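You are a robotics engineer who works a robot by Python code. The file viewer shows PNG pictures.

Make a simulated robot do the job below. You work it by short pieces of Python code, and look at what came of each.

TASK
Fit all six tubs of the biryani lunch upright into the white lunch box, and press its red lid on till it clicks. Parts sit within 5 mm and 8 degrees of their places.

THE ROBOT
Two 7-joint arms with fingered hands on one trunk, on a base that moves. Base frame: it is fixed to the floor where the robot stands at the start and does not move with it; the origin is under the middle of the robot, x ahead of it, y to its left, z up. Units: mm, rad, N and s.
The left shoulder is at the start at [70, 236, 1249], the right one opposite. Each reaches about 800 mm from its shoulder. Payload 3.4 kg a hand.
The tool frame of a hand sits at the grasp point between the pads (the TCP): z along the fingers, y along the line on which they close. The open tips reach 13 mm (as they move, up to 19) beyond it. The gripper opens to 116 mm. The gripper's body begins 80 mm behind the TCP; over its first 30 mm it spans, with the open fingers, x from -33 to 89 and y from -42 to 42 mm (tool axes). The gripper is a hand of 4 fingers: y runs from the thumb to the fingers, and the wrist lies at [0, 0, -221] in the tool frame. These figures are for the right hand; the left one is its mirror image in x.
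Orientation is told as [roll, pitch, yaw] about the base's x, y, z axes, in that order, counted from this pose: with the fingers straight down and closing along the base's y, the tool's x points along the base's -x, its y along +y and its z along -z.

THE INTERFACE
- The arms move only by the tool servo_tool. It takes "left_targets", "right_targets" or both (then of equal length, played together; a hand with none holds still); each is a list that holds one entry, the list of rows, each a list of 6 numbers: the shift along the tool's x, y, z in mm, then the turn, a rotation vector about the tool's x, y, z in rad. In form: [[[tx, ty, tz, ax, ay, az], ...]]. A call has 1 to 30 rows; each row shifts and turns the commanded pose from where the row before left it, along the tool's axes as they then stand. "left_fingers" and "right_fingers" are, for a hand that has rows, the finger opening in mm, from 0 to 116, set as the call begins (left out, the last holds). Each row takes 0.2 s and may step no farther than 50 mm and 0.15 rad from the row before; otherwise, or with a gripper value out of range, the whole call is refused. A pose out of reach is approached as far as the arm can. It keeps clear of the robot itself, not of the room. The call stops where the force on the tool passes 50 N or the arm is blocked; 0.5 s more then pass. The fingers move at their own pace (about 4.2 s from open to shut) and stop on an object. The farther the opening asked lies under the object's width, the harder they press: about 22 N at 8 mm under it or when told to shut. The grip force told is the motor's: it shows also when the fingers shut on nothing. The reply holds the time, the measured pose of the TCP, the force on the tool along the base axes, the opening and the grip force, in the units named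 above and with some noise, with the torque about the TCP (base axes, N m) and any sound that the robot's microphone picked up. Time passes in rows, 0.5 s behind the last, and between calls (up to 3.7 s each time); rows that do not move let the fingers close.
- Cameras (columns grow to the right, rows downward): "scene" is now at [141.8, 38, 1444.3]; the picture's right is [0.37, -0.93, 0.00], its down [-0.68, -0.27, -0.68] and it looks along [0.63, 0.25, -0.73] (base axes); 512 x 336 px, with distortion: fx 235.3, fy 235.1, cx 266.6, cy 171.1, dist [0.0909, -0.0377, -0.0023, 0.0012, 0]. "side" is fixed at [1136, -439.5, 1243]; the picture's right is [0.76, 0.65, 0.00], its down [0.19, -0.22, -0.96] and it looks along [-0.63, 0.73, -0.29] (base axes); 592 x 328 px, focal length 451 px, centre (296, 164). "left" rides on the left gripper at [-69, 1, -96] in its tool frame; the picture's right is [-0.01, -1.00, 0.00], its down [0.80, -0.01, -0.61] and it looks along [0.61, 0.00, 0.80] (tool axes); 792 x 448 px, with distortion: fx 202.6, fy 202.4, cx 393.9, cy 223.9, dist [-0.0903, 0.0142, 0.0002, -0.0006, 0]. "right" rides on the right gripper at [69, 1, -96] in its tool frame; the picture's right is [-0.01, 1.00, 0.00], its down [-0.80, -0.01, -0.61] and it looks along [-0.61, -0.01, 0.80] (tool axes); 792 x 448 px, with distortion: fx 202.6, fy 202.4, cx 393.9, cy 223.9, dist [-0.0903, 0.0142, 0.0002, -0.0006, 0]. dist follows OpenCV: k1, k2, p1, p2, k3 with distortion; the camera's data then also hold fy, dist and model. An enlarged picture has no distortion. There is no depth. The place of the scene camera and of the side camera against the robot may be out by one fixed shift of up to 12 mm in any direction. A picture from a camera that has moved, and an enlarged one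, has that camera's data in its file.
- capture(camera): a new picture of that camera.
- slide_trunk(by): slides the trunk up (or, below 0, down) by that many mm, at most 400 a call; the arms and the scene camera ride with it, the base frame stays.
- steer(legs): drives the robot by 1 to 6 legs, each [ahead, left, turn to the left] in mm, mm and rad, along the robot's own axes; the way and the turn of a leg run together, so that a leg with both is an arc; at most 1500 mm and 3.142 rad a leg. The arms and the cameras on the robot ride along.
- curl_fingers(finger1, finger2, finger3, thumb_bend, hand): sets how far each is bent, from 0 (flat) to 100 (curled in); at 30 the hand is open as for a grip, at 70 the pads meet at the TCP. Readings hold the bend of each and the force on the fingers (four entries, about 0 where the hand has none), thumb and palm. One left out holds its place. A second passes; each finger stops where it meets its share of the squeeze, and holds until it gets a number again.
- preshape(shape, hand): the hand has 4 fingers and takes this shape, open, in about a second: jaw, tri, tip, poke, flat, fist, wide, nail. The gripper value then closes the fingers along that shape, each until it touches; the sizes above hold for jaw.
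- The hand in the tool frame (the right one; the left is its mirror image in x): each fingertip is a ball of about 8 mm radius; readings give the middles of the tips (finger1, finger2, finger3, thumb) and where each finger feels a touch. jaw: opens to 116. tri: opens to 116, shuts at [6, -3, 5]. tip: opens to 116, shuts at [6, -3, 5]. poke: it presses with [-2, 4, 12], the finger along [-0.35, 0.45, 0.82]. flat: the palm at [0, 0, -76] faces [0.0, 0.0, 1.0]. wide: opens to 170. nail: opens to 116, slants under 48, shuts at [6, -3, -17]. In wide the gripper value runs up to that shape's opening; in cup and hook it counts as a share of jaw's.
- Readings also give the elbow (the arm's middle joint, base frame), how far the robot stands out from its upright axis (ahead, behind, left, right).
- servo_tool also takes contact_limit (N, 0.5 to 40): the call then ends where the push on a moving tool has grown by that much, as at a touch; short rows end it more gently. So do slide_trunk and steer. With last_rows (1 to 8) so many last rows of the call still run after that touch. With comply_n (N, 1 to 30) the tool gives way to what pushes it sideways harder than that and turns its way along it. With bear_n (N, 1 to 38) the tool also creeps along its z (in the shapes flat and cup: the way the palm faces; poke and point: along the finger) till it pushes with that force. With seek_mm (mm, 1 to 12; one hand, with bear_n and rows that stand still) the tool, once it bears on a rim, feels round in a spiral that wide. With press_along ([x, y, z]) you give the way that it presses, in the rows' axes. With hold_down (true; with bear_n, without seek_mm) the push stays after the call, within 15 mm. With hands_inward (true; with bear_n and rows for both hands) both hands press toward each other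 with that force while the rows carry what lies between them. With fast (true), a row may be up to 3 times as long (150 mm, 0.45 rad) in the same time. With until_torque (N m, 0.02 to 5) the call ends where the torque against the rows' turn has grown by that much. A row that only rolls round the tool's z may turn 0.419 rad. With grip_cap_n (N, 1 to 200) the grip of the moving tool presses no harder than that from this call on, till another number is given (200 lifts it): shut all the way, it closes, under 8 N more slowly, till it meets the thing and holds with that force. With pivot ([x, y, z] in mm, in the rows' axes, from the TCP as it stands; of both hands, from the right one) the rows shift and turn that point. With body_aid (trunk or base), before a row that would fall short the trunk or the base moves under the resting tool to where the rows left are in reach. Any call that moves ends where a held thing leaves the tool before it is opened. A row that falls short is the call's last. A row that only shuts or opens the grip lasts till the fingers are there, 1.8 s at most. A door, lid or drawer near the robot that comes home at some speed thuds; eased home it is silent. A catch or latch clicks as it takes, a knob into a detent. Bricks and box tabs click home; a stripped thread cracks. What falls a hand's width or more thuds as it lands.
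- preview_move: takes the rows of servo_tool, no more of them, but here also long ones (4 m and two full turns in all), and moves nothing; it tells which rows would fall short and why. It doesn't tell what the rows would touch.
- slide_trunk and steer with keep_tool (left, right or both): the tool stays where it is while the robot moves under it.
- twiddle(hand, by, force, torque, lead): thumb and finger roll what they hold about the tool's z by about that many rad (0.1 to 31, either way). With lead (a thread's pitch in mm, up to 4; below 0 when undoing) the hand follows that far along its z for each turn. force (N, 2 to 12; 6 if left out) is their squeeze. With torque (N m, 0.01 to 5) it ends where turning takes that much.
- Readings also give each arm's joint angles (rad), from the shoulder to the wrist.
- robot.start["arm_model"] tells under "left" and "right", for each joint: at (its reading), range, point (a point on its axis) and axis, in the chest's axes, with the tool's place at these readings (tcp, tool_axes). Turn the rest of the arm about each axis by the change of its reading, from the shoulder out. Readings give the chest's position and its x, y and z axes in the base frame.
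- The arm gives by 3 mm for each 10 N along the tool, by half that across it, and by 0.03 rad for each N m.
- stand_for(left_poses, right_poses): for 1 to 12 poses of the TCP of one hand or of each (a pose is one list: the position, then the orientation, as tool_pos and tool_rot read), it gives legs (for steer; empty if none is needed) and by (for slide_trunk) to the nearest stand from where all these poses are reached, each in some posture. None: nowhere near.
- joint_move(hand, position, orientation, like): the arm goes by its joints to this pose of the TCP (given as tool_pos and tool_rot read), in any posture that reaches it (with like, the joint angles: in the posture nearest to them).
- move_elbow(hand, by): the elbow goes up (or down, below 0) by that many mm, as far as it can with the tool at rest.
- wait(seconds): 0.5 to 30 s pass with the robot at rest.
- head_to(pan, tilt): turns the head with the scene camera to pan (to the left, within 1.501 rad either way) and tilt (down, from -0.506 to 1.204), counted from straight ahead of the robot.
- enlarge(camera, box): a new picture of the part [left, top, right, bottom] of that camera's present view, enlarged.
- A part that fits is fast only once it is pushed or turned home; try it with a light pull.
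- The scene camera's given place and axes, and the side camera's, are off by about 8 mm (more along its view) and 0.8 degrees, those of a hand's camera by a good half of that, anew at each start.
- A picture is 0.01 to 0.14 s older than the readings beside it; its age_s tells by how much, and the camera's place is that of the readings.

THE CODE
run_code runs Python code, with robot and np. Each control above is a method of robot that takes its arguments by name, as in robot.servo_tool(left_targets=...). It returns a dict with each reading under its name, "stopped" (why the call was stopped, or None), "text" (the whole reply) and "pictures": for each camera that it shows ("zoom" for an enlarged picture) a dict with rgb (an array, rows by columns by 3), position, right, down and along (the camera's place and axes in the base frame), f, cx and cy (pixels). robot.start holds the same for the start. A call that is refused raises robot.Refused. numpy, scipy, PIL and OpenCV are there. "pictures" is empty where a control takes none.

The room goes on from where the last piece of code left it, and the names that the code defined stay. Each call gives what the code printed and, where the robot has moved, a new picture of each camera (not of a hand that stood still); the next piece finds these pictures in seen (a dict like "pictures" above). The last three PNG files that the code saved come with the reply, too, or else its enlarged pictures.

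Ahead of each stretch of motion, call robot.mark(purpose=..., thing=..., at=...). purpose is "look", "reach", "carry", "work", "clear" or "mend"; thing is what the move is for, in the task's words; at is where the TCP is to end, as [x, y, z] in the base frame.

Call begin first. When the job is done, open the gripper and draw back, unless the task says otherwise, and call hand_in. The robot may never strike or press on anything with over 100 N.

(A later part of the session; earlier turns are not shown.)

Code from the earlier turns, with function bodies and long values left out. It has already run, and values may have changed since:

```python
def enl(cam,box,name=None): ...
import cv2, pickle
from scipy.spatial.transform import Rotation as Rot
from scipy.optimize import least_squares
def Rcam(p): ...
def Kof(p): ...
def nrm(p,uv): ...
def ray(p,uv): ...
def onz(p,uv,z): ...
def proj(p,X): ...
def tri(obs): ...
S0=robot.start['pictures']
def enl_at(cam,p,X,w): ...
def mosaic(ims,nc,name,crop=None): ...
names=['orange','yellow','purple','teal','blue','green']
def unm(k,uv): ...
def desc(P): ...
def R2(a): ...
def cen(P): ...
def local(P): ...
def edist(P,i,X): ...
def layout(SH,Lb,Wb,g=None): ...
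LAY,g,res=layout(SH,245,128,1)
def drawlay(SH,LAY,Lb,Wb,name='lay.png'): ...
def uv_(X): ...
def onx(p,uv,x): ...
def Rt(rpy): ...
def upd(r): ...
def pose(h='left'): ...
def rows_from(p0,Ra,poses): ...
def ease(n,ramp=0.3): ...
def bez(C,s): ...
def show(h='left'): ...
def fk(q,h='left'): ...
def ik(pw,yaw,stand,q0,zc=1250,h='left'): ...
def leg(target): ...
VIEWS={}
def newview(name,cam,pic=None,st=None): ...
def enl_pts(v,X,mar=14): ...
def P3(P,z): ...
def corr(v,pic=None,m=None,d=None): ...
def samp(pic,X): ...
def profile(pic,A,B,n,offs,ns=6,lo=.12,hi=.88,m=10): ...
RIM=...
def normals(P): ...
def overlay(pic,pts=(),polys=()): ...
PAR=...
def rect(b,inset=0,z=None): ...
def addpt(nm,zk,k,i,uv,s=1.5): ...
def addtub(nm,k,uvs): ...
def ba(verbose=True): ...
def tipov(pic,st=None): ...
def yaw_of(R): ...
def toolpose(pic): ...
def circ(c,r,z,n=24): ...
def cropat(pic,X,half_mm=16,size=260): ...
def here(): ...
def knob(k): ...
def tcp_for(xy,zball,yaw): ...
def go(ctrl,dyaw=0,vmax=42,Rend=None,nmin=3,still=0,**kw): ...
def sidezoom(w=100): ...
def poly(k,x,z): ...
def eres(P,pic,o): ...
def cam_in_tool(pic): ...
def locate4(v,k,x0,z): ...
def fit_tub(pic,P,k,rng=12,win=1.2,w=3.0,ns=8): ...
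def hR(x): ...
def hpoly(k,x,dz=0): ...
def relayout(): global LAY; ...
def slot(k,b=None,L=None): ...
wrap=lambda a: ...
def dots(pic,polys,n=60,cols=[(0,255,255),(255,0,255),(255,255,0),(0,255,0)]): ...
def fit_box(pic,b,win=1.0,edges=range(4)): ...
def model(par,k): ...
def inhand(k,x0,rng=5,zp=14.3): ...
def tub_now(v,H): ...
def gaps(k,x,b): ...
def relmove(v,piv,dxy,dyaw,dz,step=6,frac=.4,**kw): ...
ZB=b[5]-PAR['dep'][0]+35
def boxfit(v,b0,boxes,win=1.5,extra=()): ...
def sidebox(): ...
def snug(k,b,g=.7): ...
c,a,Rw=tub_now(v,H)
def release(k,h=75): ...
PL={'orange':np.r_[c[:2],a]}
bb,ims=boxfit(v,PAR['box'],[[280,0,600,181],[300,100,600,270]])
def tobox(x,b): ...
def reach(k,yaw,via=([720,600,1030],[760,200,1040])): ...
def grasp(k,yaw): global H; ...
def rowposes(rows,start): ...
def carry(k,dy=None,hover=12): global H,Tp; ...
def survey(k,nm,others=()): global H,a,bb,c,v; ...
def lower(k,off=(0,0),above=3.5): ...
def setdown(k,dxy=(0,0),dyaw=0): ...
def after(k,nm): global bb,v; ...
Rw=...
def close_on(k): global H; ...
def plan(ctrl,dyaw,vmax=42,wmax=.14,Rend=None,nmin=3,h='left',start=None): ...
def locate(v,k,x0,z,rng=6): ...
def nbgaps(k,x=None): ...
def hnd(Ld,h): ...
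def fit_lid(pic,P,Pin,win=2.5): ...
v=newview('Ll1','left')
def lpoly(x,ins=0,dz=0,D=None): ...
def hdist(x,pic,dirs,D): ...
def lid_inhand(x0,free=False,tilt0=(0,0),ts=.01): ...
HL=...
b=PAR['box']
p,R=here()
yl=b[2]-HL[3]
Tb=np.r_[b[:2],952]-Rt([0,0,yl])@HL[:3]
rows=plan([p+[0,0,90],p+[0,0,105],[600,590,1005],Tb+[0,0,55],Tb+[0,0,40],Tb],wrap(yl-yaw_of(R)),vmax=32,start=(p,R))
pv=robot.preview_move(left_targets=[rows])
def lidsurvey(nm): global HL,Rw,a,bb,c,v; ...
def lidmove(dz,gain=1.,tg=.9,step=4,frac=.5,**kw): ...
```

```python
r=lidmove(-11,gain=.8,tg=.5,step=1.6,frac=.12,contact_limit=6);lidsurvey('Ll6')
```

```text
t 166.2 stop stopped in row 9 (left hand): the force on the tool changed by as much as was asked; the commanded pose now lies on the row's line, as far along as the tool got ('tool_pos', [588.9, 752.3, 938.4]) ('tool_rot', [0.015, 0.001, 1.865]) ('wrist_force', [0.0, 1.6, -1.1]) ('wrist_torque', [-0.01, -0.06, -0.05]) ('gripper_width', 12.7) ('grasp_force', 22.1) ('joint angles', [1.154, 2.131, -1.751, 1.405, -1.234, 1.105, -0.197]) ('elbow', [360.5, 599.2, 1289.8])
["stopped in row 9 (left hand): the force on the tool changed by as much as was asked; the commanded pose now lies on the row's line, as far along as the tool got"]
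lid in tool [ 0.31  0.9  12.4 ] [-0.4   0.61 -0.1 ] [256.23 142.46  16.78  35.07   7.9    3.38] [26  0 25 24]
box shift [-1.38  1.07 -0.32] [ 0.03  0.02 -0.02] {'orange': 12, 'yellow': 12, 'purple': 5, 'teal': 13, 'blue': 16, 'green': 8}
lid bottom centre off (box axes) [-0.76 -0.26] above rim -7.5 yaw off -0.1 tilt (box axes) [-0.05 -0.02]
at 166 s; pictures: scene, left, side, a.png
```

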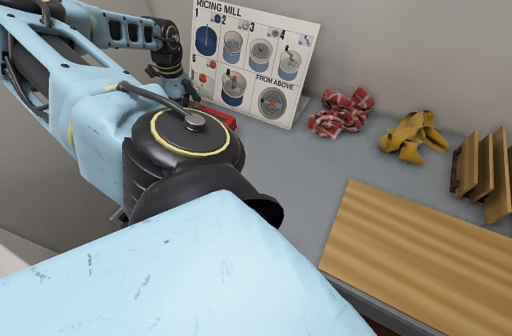

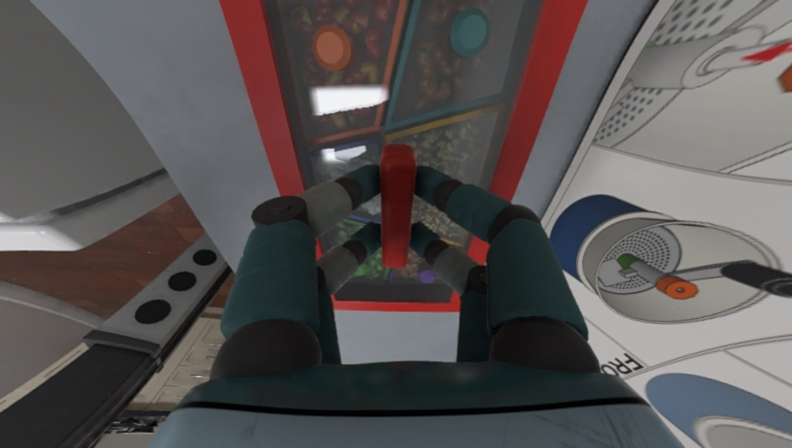

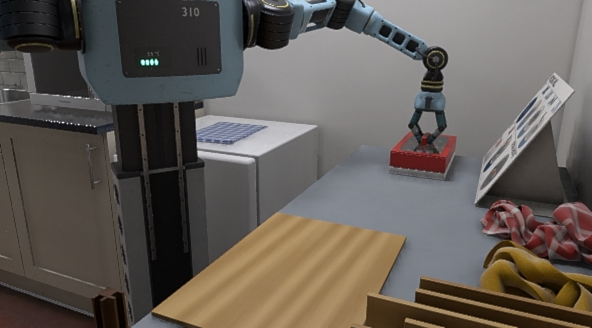

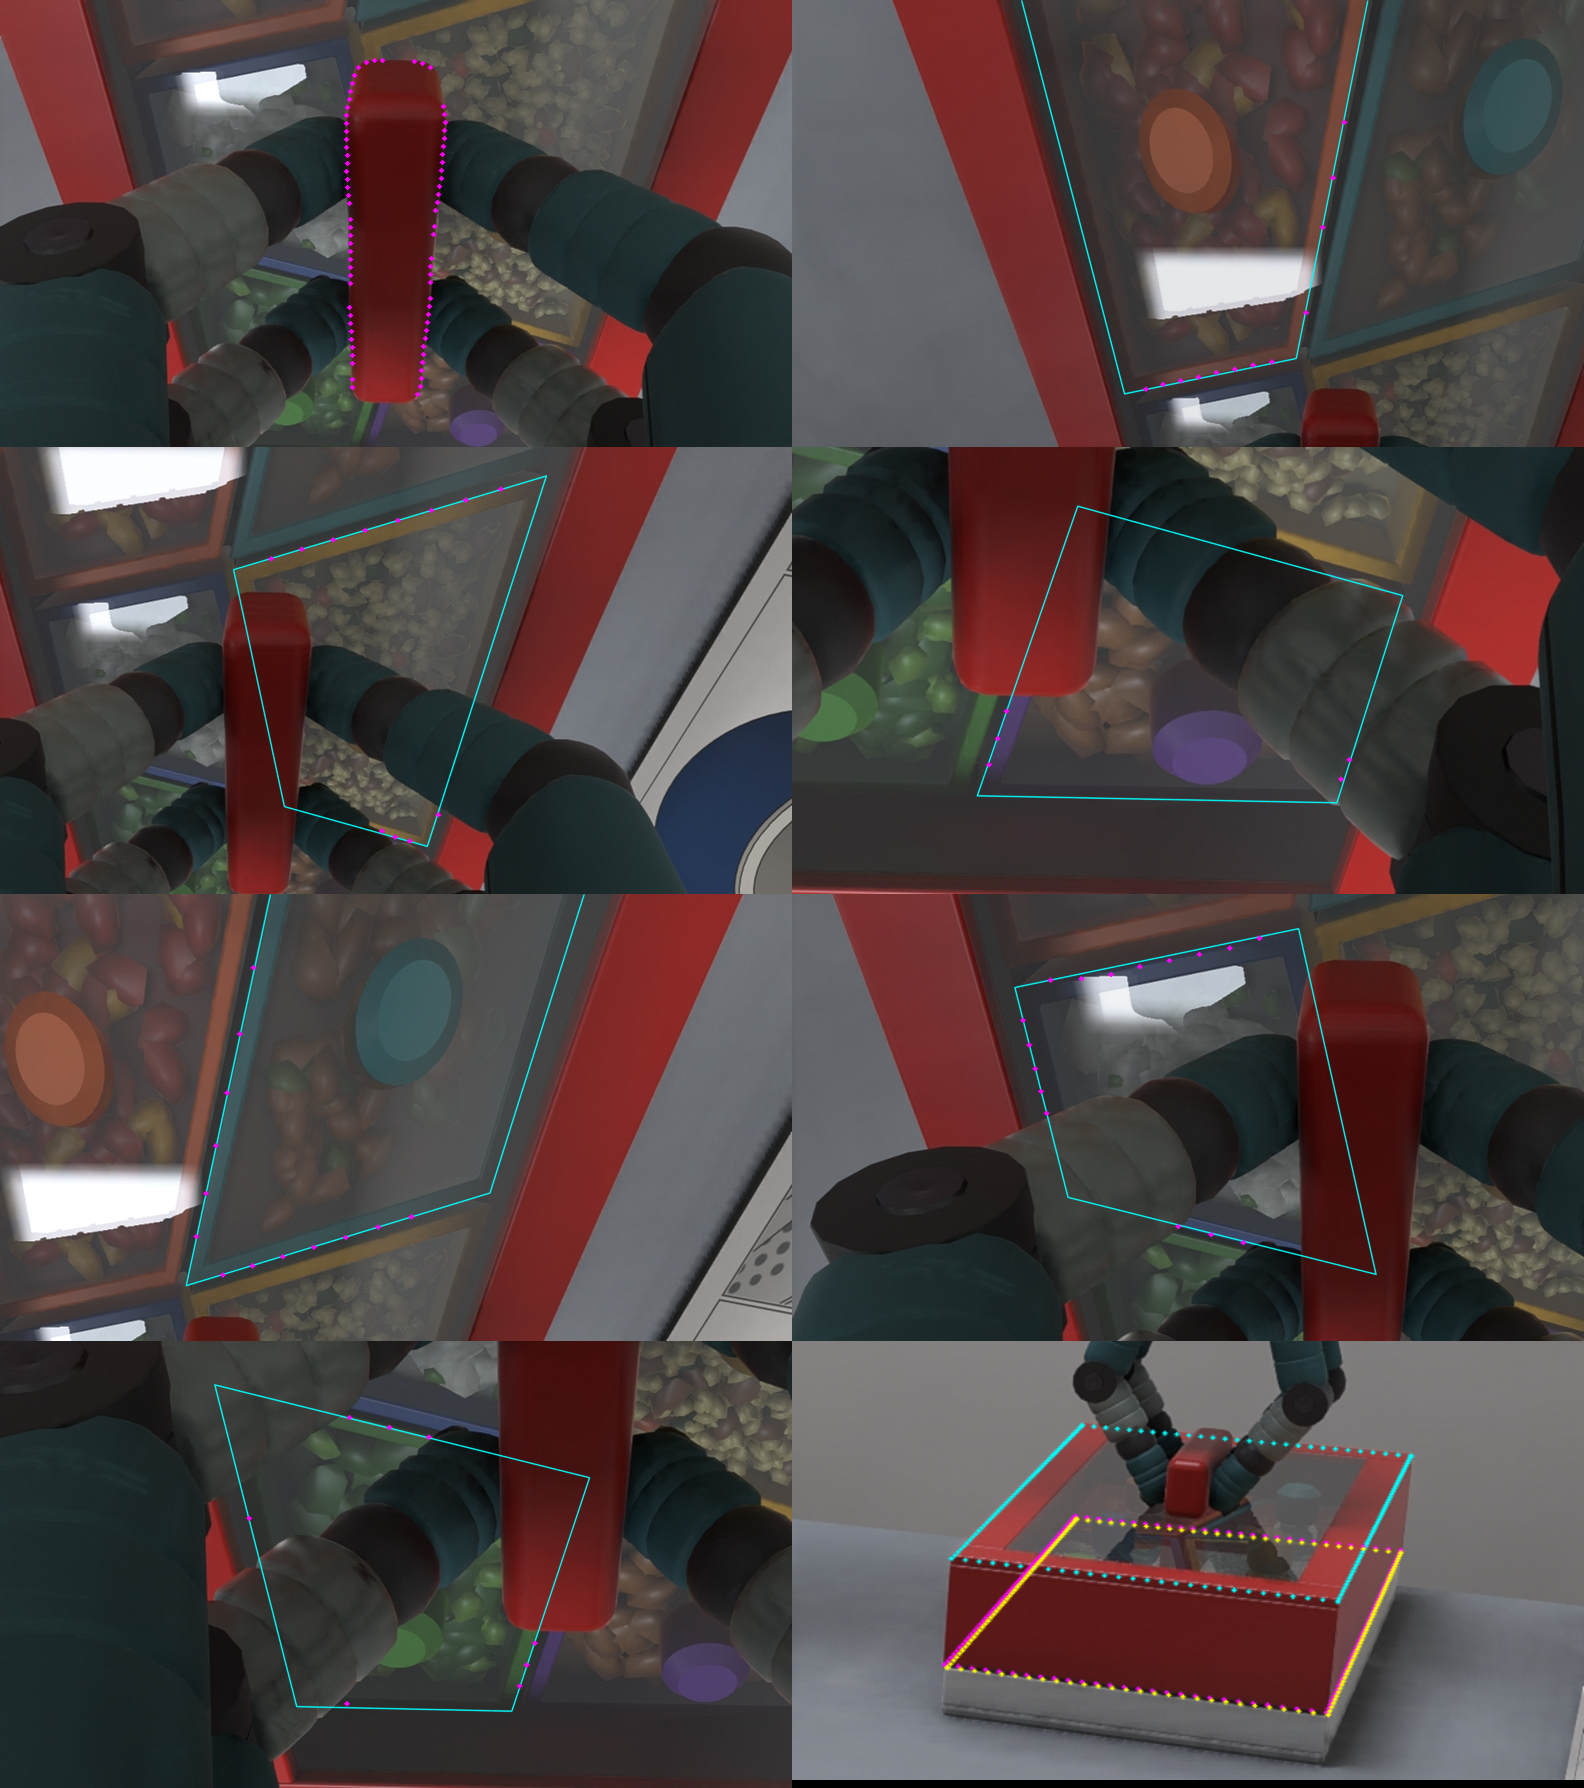

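```python
robot.mark(purpose='work',thing='red lid',at=[588,753,936])
r=upd(robot.servo_tool(left_targets=[[[0]*6]*10],bear_n=30));print(r['text'])
lidsurvey('Ll7');mosaic([sidebox()['rgb']],1,'a.png')
```

```text
t: 168.3
left_tool_pos: [588.6, 752.0, 936.7]
left_tool_rot: [0.009, -0.003, 1.87]
left_wrist_force: [3.1, 6.0, 29.1]
left_mean force: [2.68, 4.93, 21.9]
left_wrist_torque: [-0.03, -0.01, 0.06]
left_gripper_width: 12.8
left_grasp_force: 21.8
left_shape: tri
left_bend: [67.0, 66.0, 68.0, 66.0]
left_finger forces: [33.0, 19.8, 35.0, 0.1, 24.0, 0.1]
left_fingertips: [[-19.4, 13.2, 3.7], [19.5, 13.9, 3.9], [19.4, -12.0, 4.0], [-18.4, -12.1, 4.2]]
left_touch: [[-18.1, 10.8, 7.6], [19.2, 8.5, 4.2], [19.0, -9.2, 6.3], [-19.3, -6.4, 4.2]]
left_joint angles: [1.155, 2.115, -1.766, 1.381, -1.223, 1.096, -0.206]
left_elbow: [368.1, 600.1, 1289.8]
right_tool_pos: [381.7, -339.2, 1164.9]
right_tool_rot: [0.001, 0.0, -0.339]
right_wrist_force: [0.1, 0.1, 0.6]
right_mean force: [-0.04, -0.16, -0.09]
right_wrist_torque: [0.0, -0.04, 0.0]
right_gripper_width: 115.9
right_grasp_force: 0.0
right_shape: jaw
right_bend: [30.0, 30.0, 30.0, 30.0]
right_finger forces: [0.1, 0.0, 0.0, 0.1, 0.0, 0.0]
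right_fingertips: [[19.2, 65.7, 4.5], [-19.2, 65.8, 5.5], [-18.7, -65.8, 4.2], [18.6, -66.1, 4.7]]
right_joint angles: [1.854, 1.763, -1.309, 2.248, -1.255, 2.021, 2.122]
right_elbow: [114.4, -364.4, 1247.2]
left joints allow a turn about the tool's z of: [2.793, -4.363]
trunk travel left (down, up): [-754.0, 186.0]
robot x, y, heading: [240.4, 131.2, -0.338]
stands out: [337.0, 263.0, 785.0, 577.0]
chest position: [240.7, 127.6, 1247.7]
chest axes: [[0.943, -0.3328, 0.0003], [0.3328, 0.943, 0.0029], [-0.0012, -0.0026, 1.0]]
head pan, tilt: [1.098, 0.949]
heard: snap
lid in tool [ 0.13  0.81 12.01] [-0.72  0.32 -0.01] [256.23 142.46  16.78  35.07   7.9    3.38] [25  0 25 23]
box shift [-0.68  0.74  0.21] [-0.    0.   -0.02] {'orange': 16, 'yellow': 12, 'purple': 6, 'teal': 13, 'blue': 16, 'green': 8}
lid bottom centre off (box axes) [-0.15 -0.27] above rim -8.5 yaw off -0.15 tilt (box axes) [-0.12 -0.03]
at 168 s; pictures: scene, right, side, a.png
```

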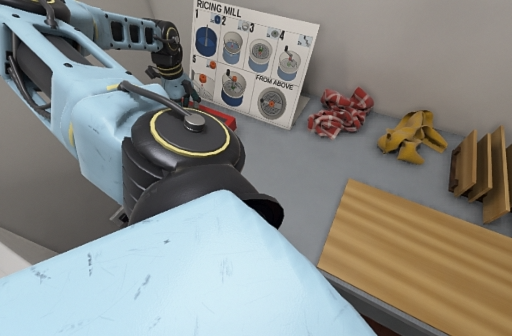

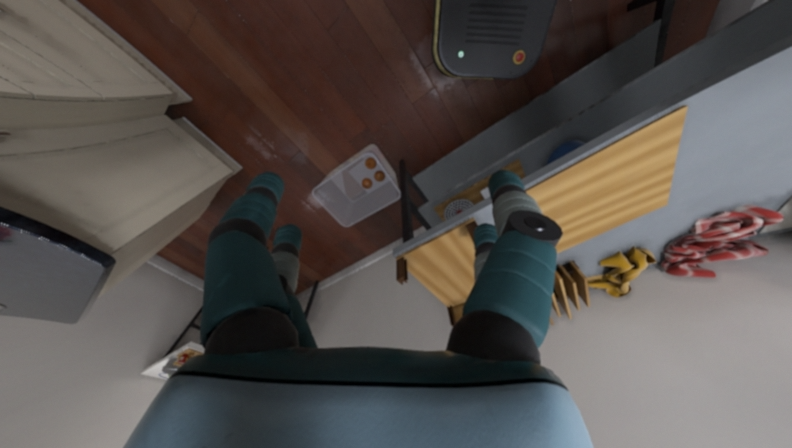

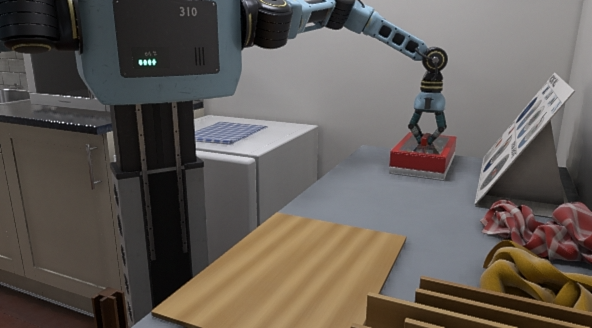

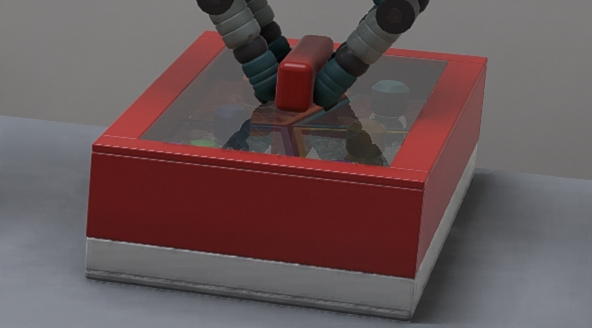

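```python
r=upd(robot.wait(seconds=0.5));F=r['left_mean force'] if 'left_mean force' in r else r['left_wrist_force'];print(F,r['left_tool_pos'])
up=max(0,F[2])*.3+1.5;n=max(2,int(up/2)+1)
robot.mark(purpose='work',thing='red lid',at=[588,753,939])
r=upd(robot.servo_tool(left_targets=[[[0,0,-up/n,0,0,0]]*n+[[0]*6]*3]));show();print(up,r.get('left_mean force'),r.get('heard'))
mosaic([sidebox()['rgb']],1,'a.png')
```

```text
[3.46, 6.23, 28.14] [588.6, 752.0, 936.7]
t 170.5 stop None ('tool_pos', [588.8, 752.1, 936.9]) ('tool_rot', [0.018, 0.001, 1.865]) ('wrist_force', [-1.3, 1.1, 4.6]) ('wrist_torque', [-0.01, -0.03, 0.02]) ('gripper_width', 12.7) ('grasp_force', 22.4) ('joint angles', [1.145, 2.119, -1.754, 1.391, -1.222, 1.103, -0.202]) ('elbow', [362.1, 598.9, 1290.5])
9.942 [-1.56, 0.93, 5.01] None
at 171 s; pictures: scene, side, a.png
```

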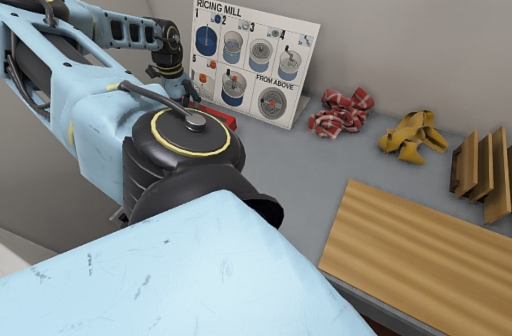

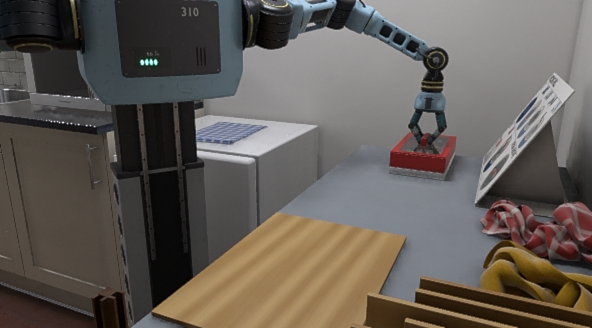

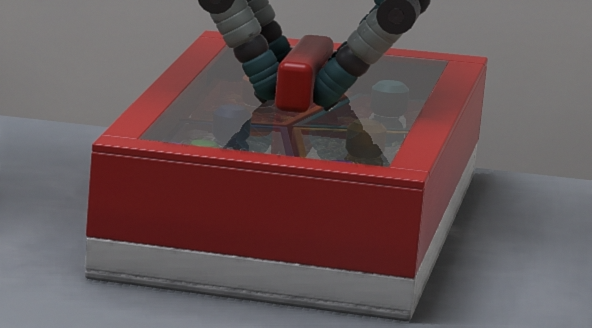

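```python
r=upd(robot.servo_tool(left_targets=[[[0,0,-1.9,0,0,0]]*2+[[0]*6]*3]));show();print(r.get('left_mean force'),r.get('heard'))
mosaic([sidebox()['rgb']],1,'a.png')
```

```text
t 171.6 stop None ('tool_pos', [588.9, 752.2, 937.2]) ('tool_rot', [0.02, 0.004, 1.867]) ('wrist_force', [-2.1, -1.9, -3.9]) ('wrist_torque', [0.01, -0.04, 0.01]) ('gripper_width', 12.5) ('grasp_force', 22.0) ('joint angles', [1.143, 2.122, -1.751, 1.393, -1.22, 1.107, -0.204]) ('elbow', [366.5, 596.8, 1290.7])
[-1.55, -2.08, -3.64] None
at 172 s; pictures: scene, side, a.png
```

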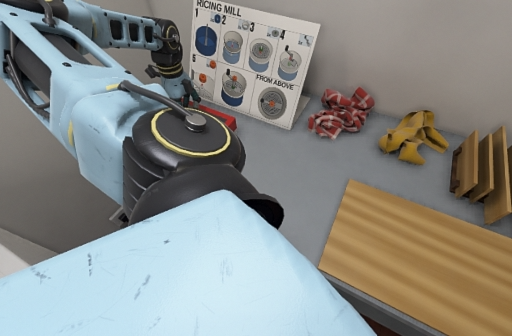

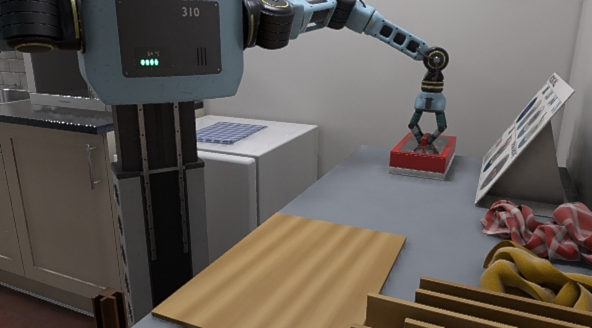

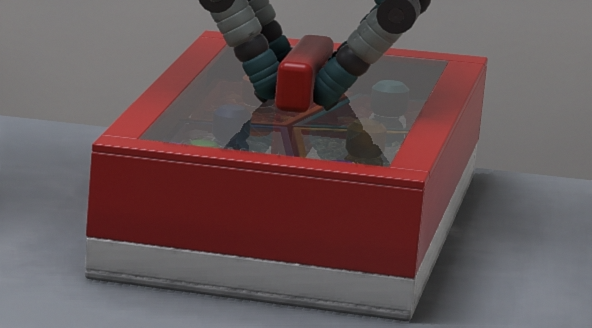

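```python
p,R=here();E=np.array([560,700,1110.])
robot.mark(purpose='clear',thing='red lid',at=list(E))
rows=[[0,0,1.0,0,0,0]]+[[0]*6]*7+plan([p+[0,0,110],E],0,vmax=28,start=(p,R))
pv=robot.preview_move(left_targets=[rows]);assert 'every row' in pv['text'],pv['text']
r=upd(robot.servo_tool(left_targets=[rows],left_fingers=90));show();print(r.get('heard'))
v=newview('Lend','left');b=PAR['box']
z=corr(v,enl_pts(v,rect(b,-6,925)))
for k in names:
    x,im=locate(v,k,slot(k,b,PL),ZB,rng=2);y=tobox(x,b);print('   off nominal',y[:2]-LAY[k][:2],np.degrees(wrap(y[2]-LAY[k][2])).round(2))
mosaic([z['rgb'],sidebox()['rgb']],2,'a.png')
```

```text
t 176.6 stop None ('tool_pos', [558.7, 697.1, 1110.1]) ('tool_rot', [-0.002, -0.004, 1.866]) ('wrist_force', [-0.1, 0.0, -0.4]) ('wrist_torque', [-0.01, -0.02, -0.02]) ('gripper_width', 90.0) ('grasp_force', 0.0) ('joint angles', [1.035, 2.506, -1.286, 1.754, -1.166, 1.445, -0.082]) ('elbow', [285.8, 560.2, 1353.7])
None
orange [536.03 816.55] 286.76 moved [-0.08  0.98] 0.13 13 med 0.01
   off nominal [2.26 0.85] 0.13
yellow [619.56 758.42] 106.51 moved [0.37 0.74] -0.01 21 med 0.12
   off nominal [ 0.21 -1.82] -0.01
purple [642.01 679.9 ] 106.57 moved [-0.38  0.97] -0.02 22 med 0.05
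   off nominal [-0.01 -0.71] -0.02
teal [594.59 840.59] 106.48 moved [0.09 0.03] -0.13 20 med 0.15
   off nominal [ 0.2  -0.29] -0.13
blue [558.54 741.23] 286.66 moved [0.   0.04] 0.18 18 med 0.24
   off nominal [-0.07 -0.21] 0.18
green [579.36 670.73] 286.16 moved [-0.37  0.7 ] -0.34 16 med 0.09
   off nominal [-0.47  0.26] -0.34
at 177 s; pictures: scene, left, side, a.png
```

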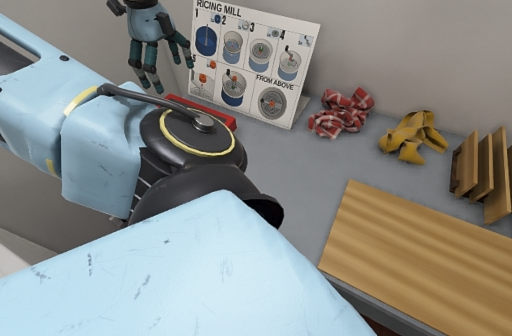

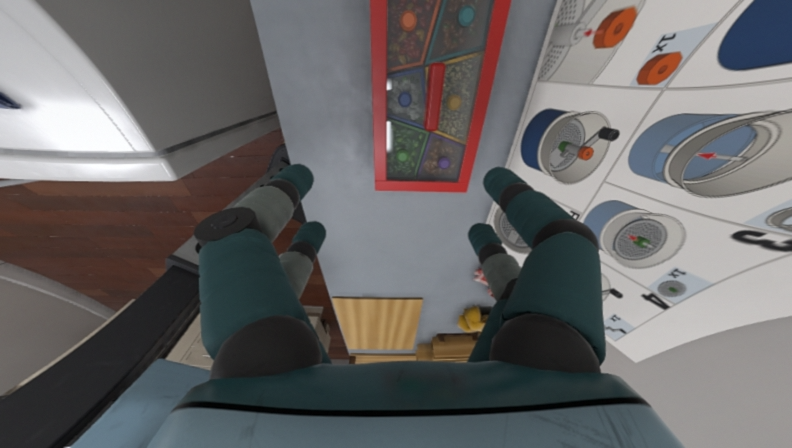

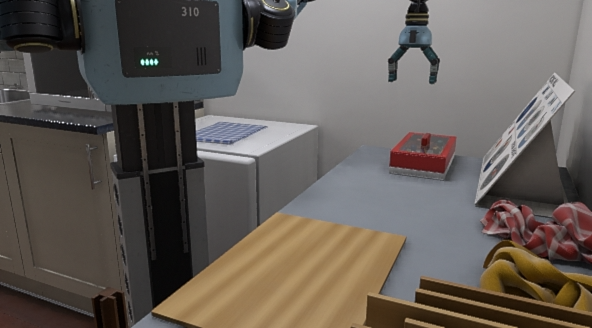

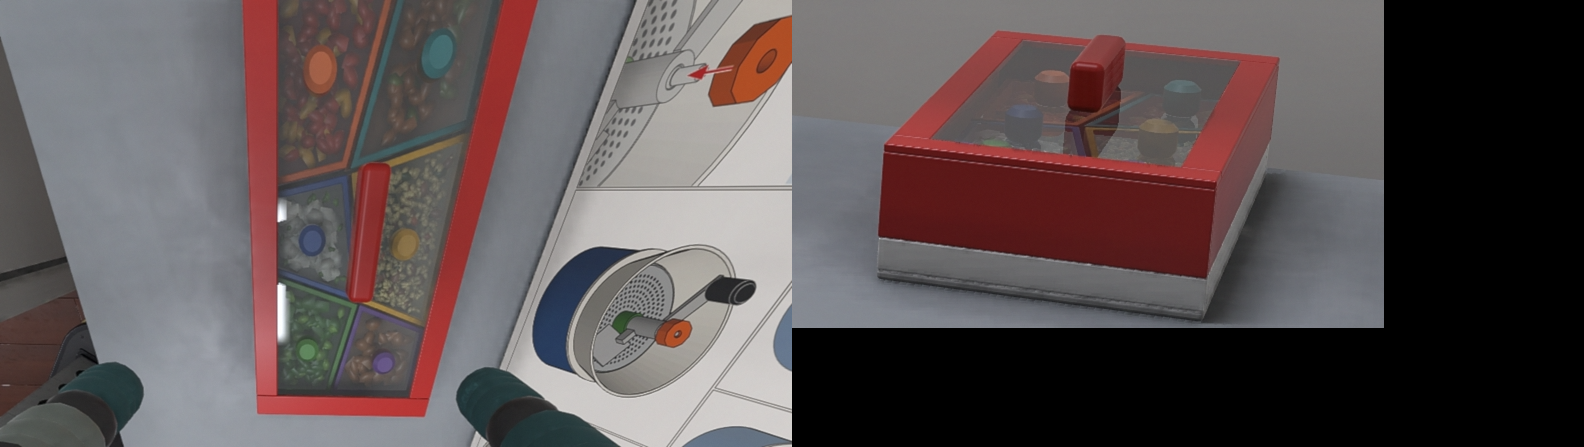

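Request:
hand_in()

```text
Handed in.
```

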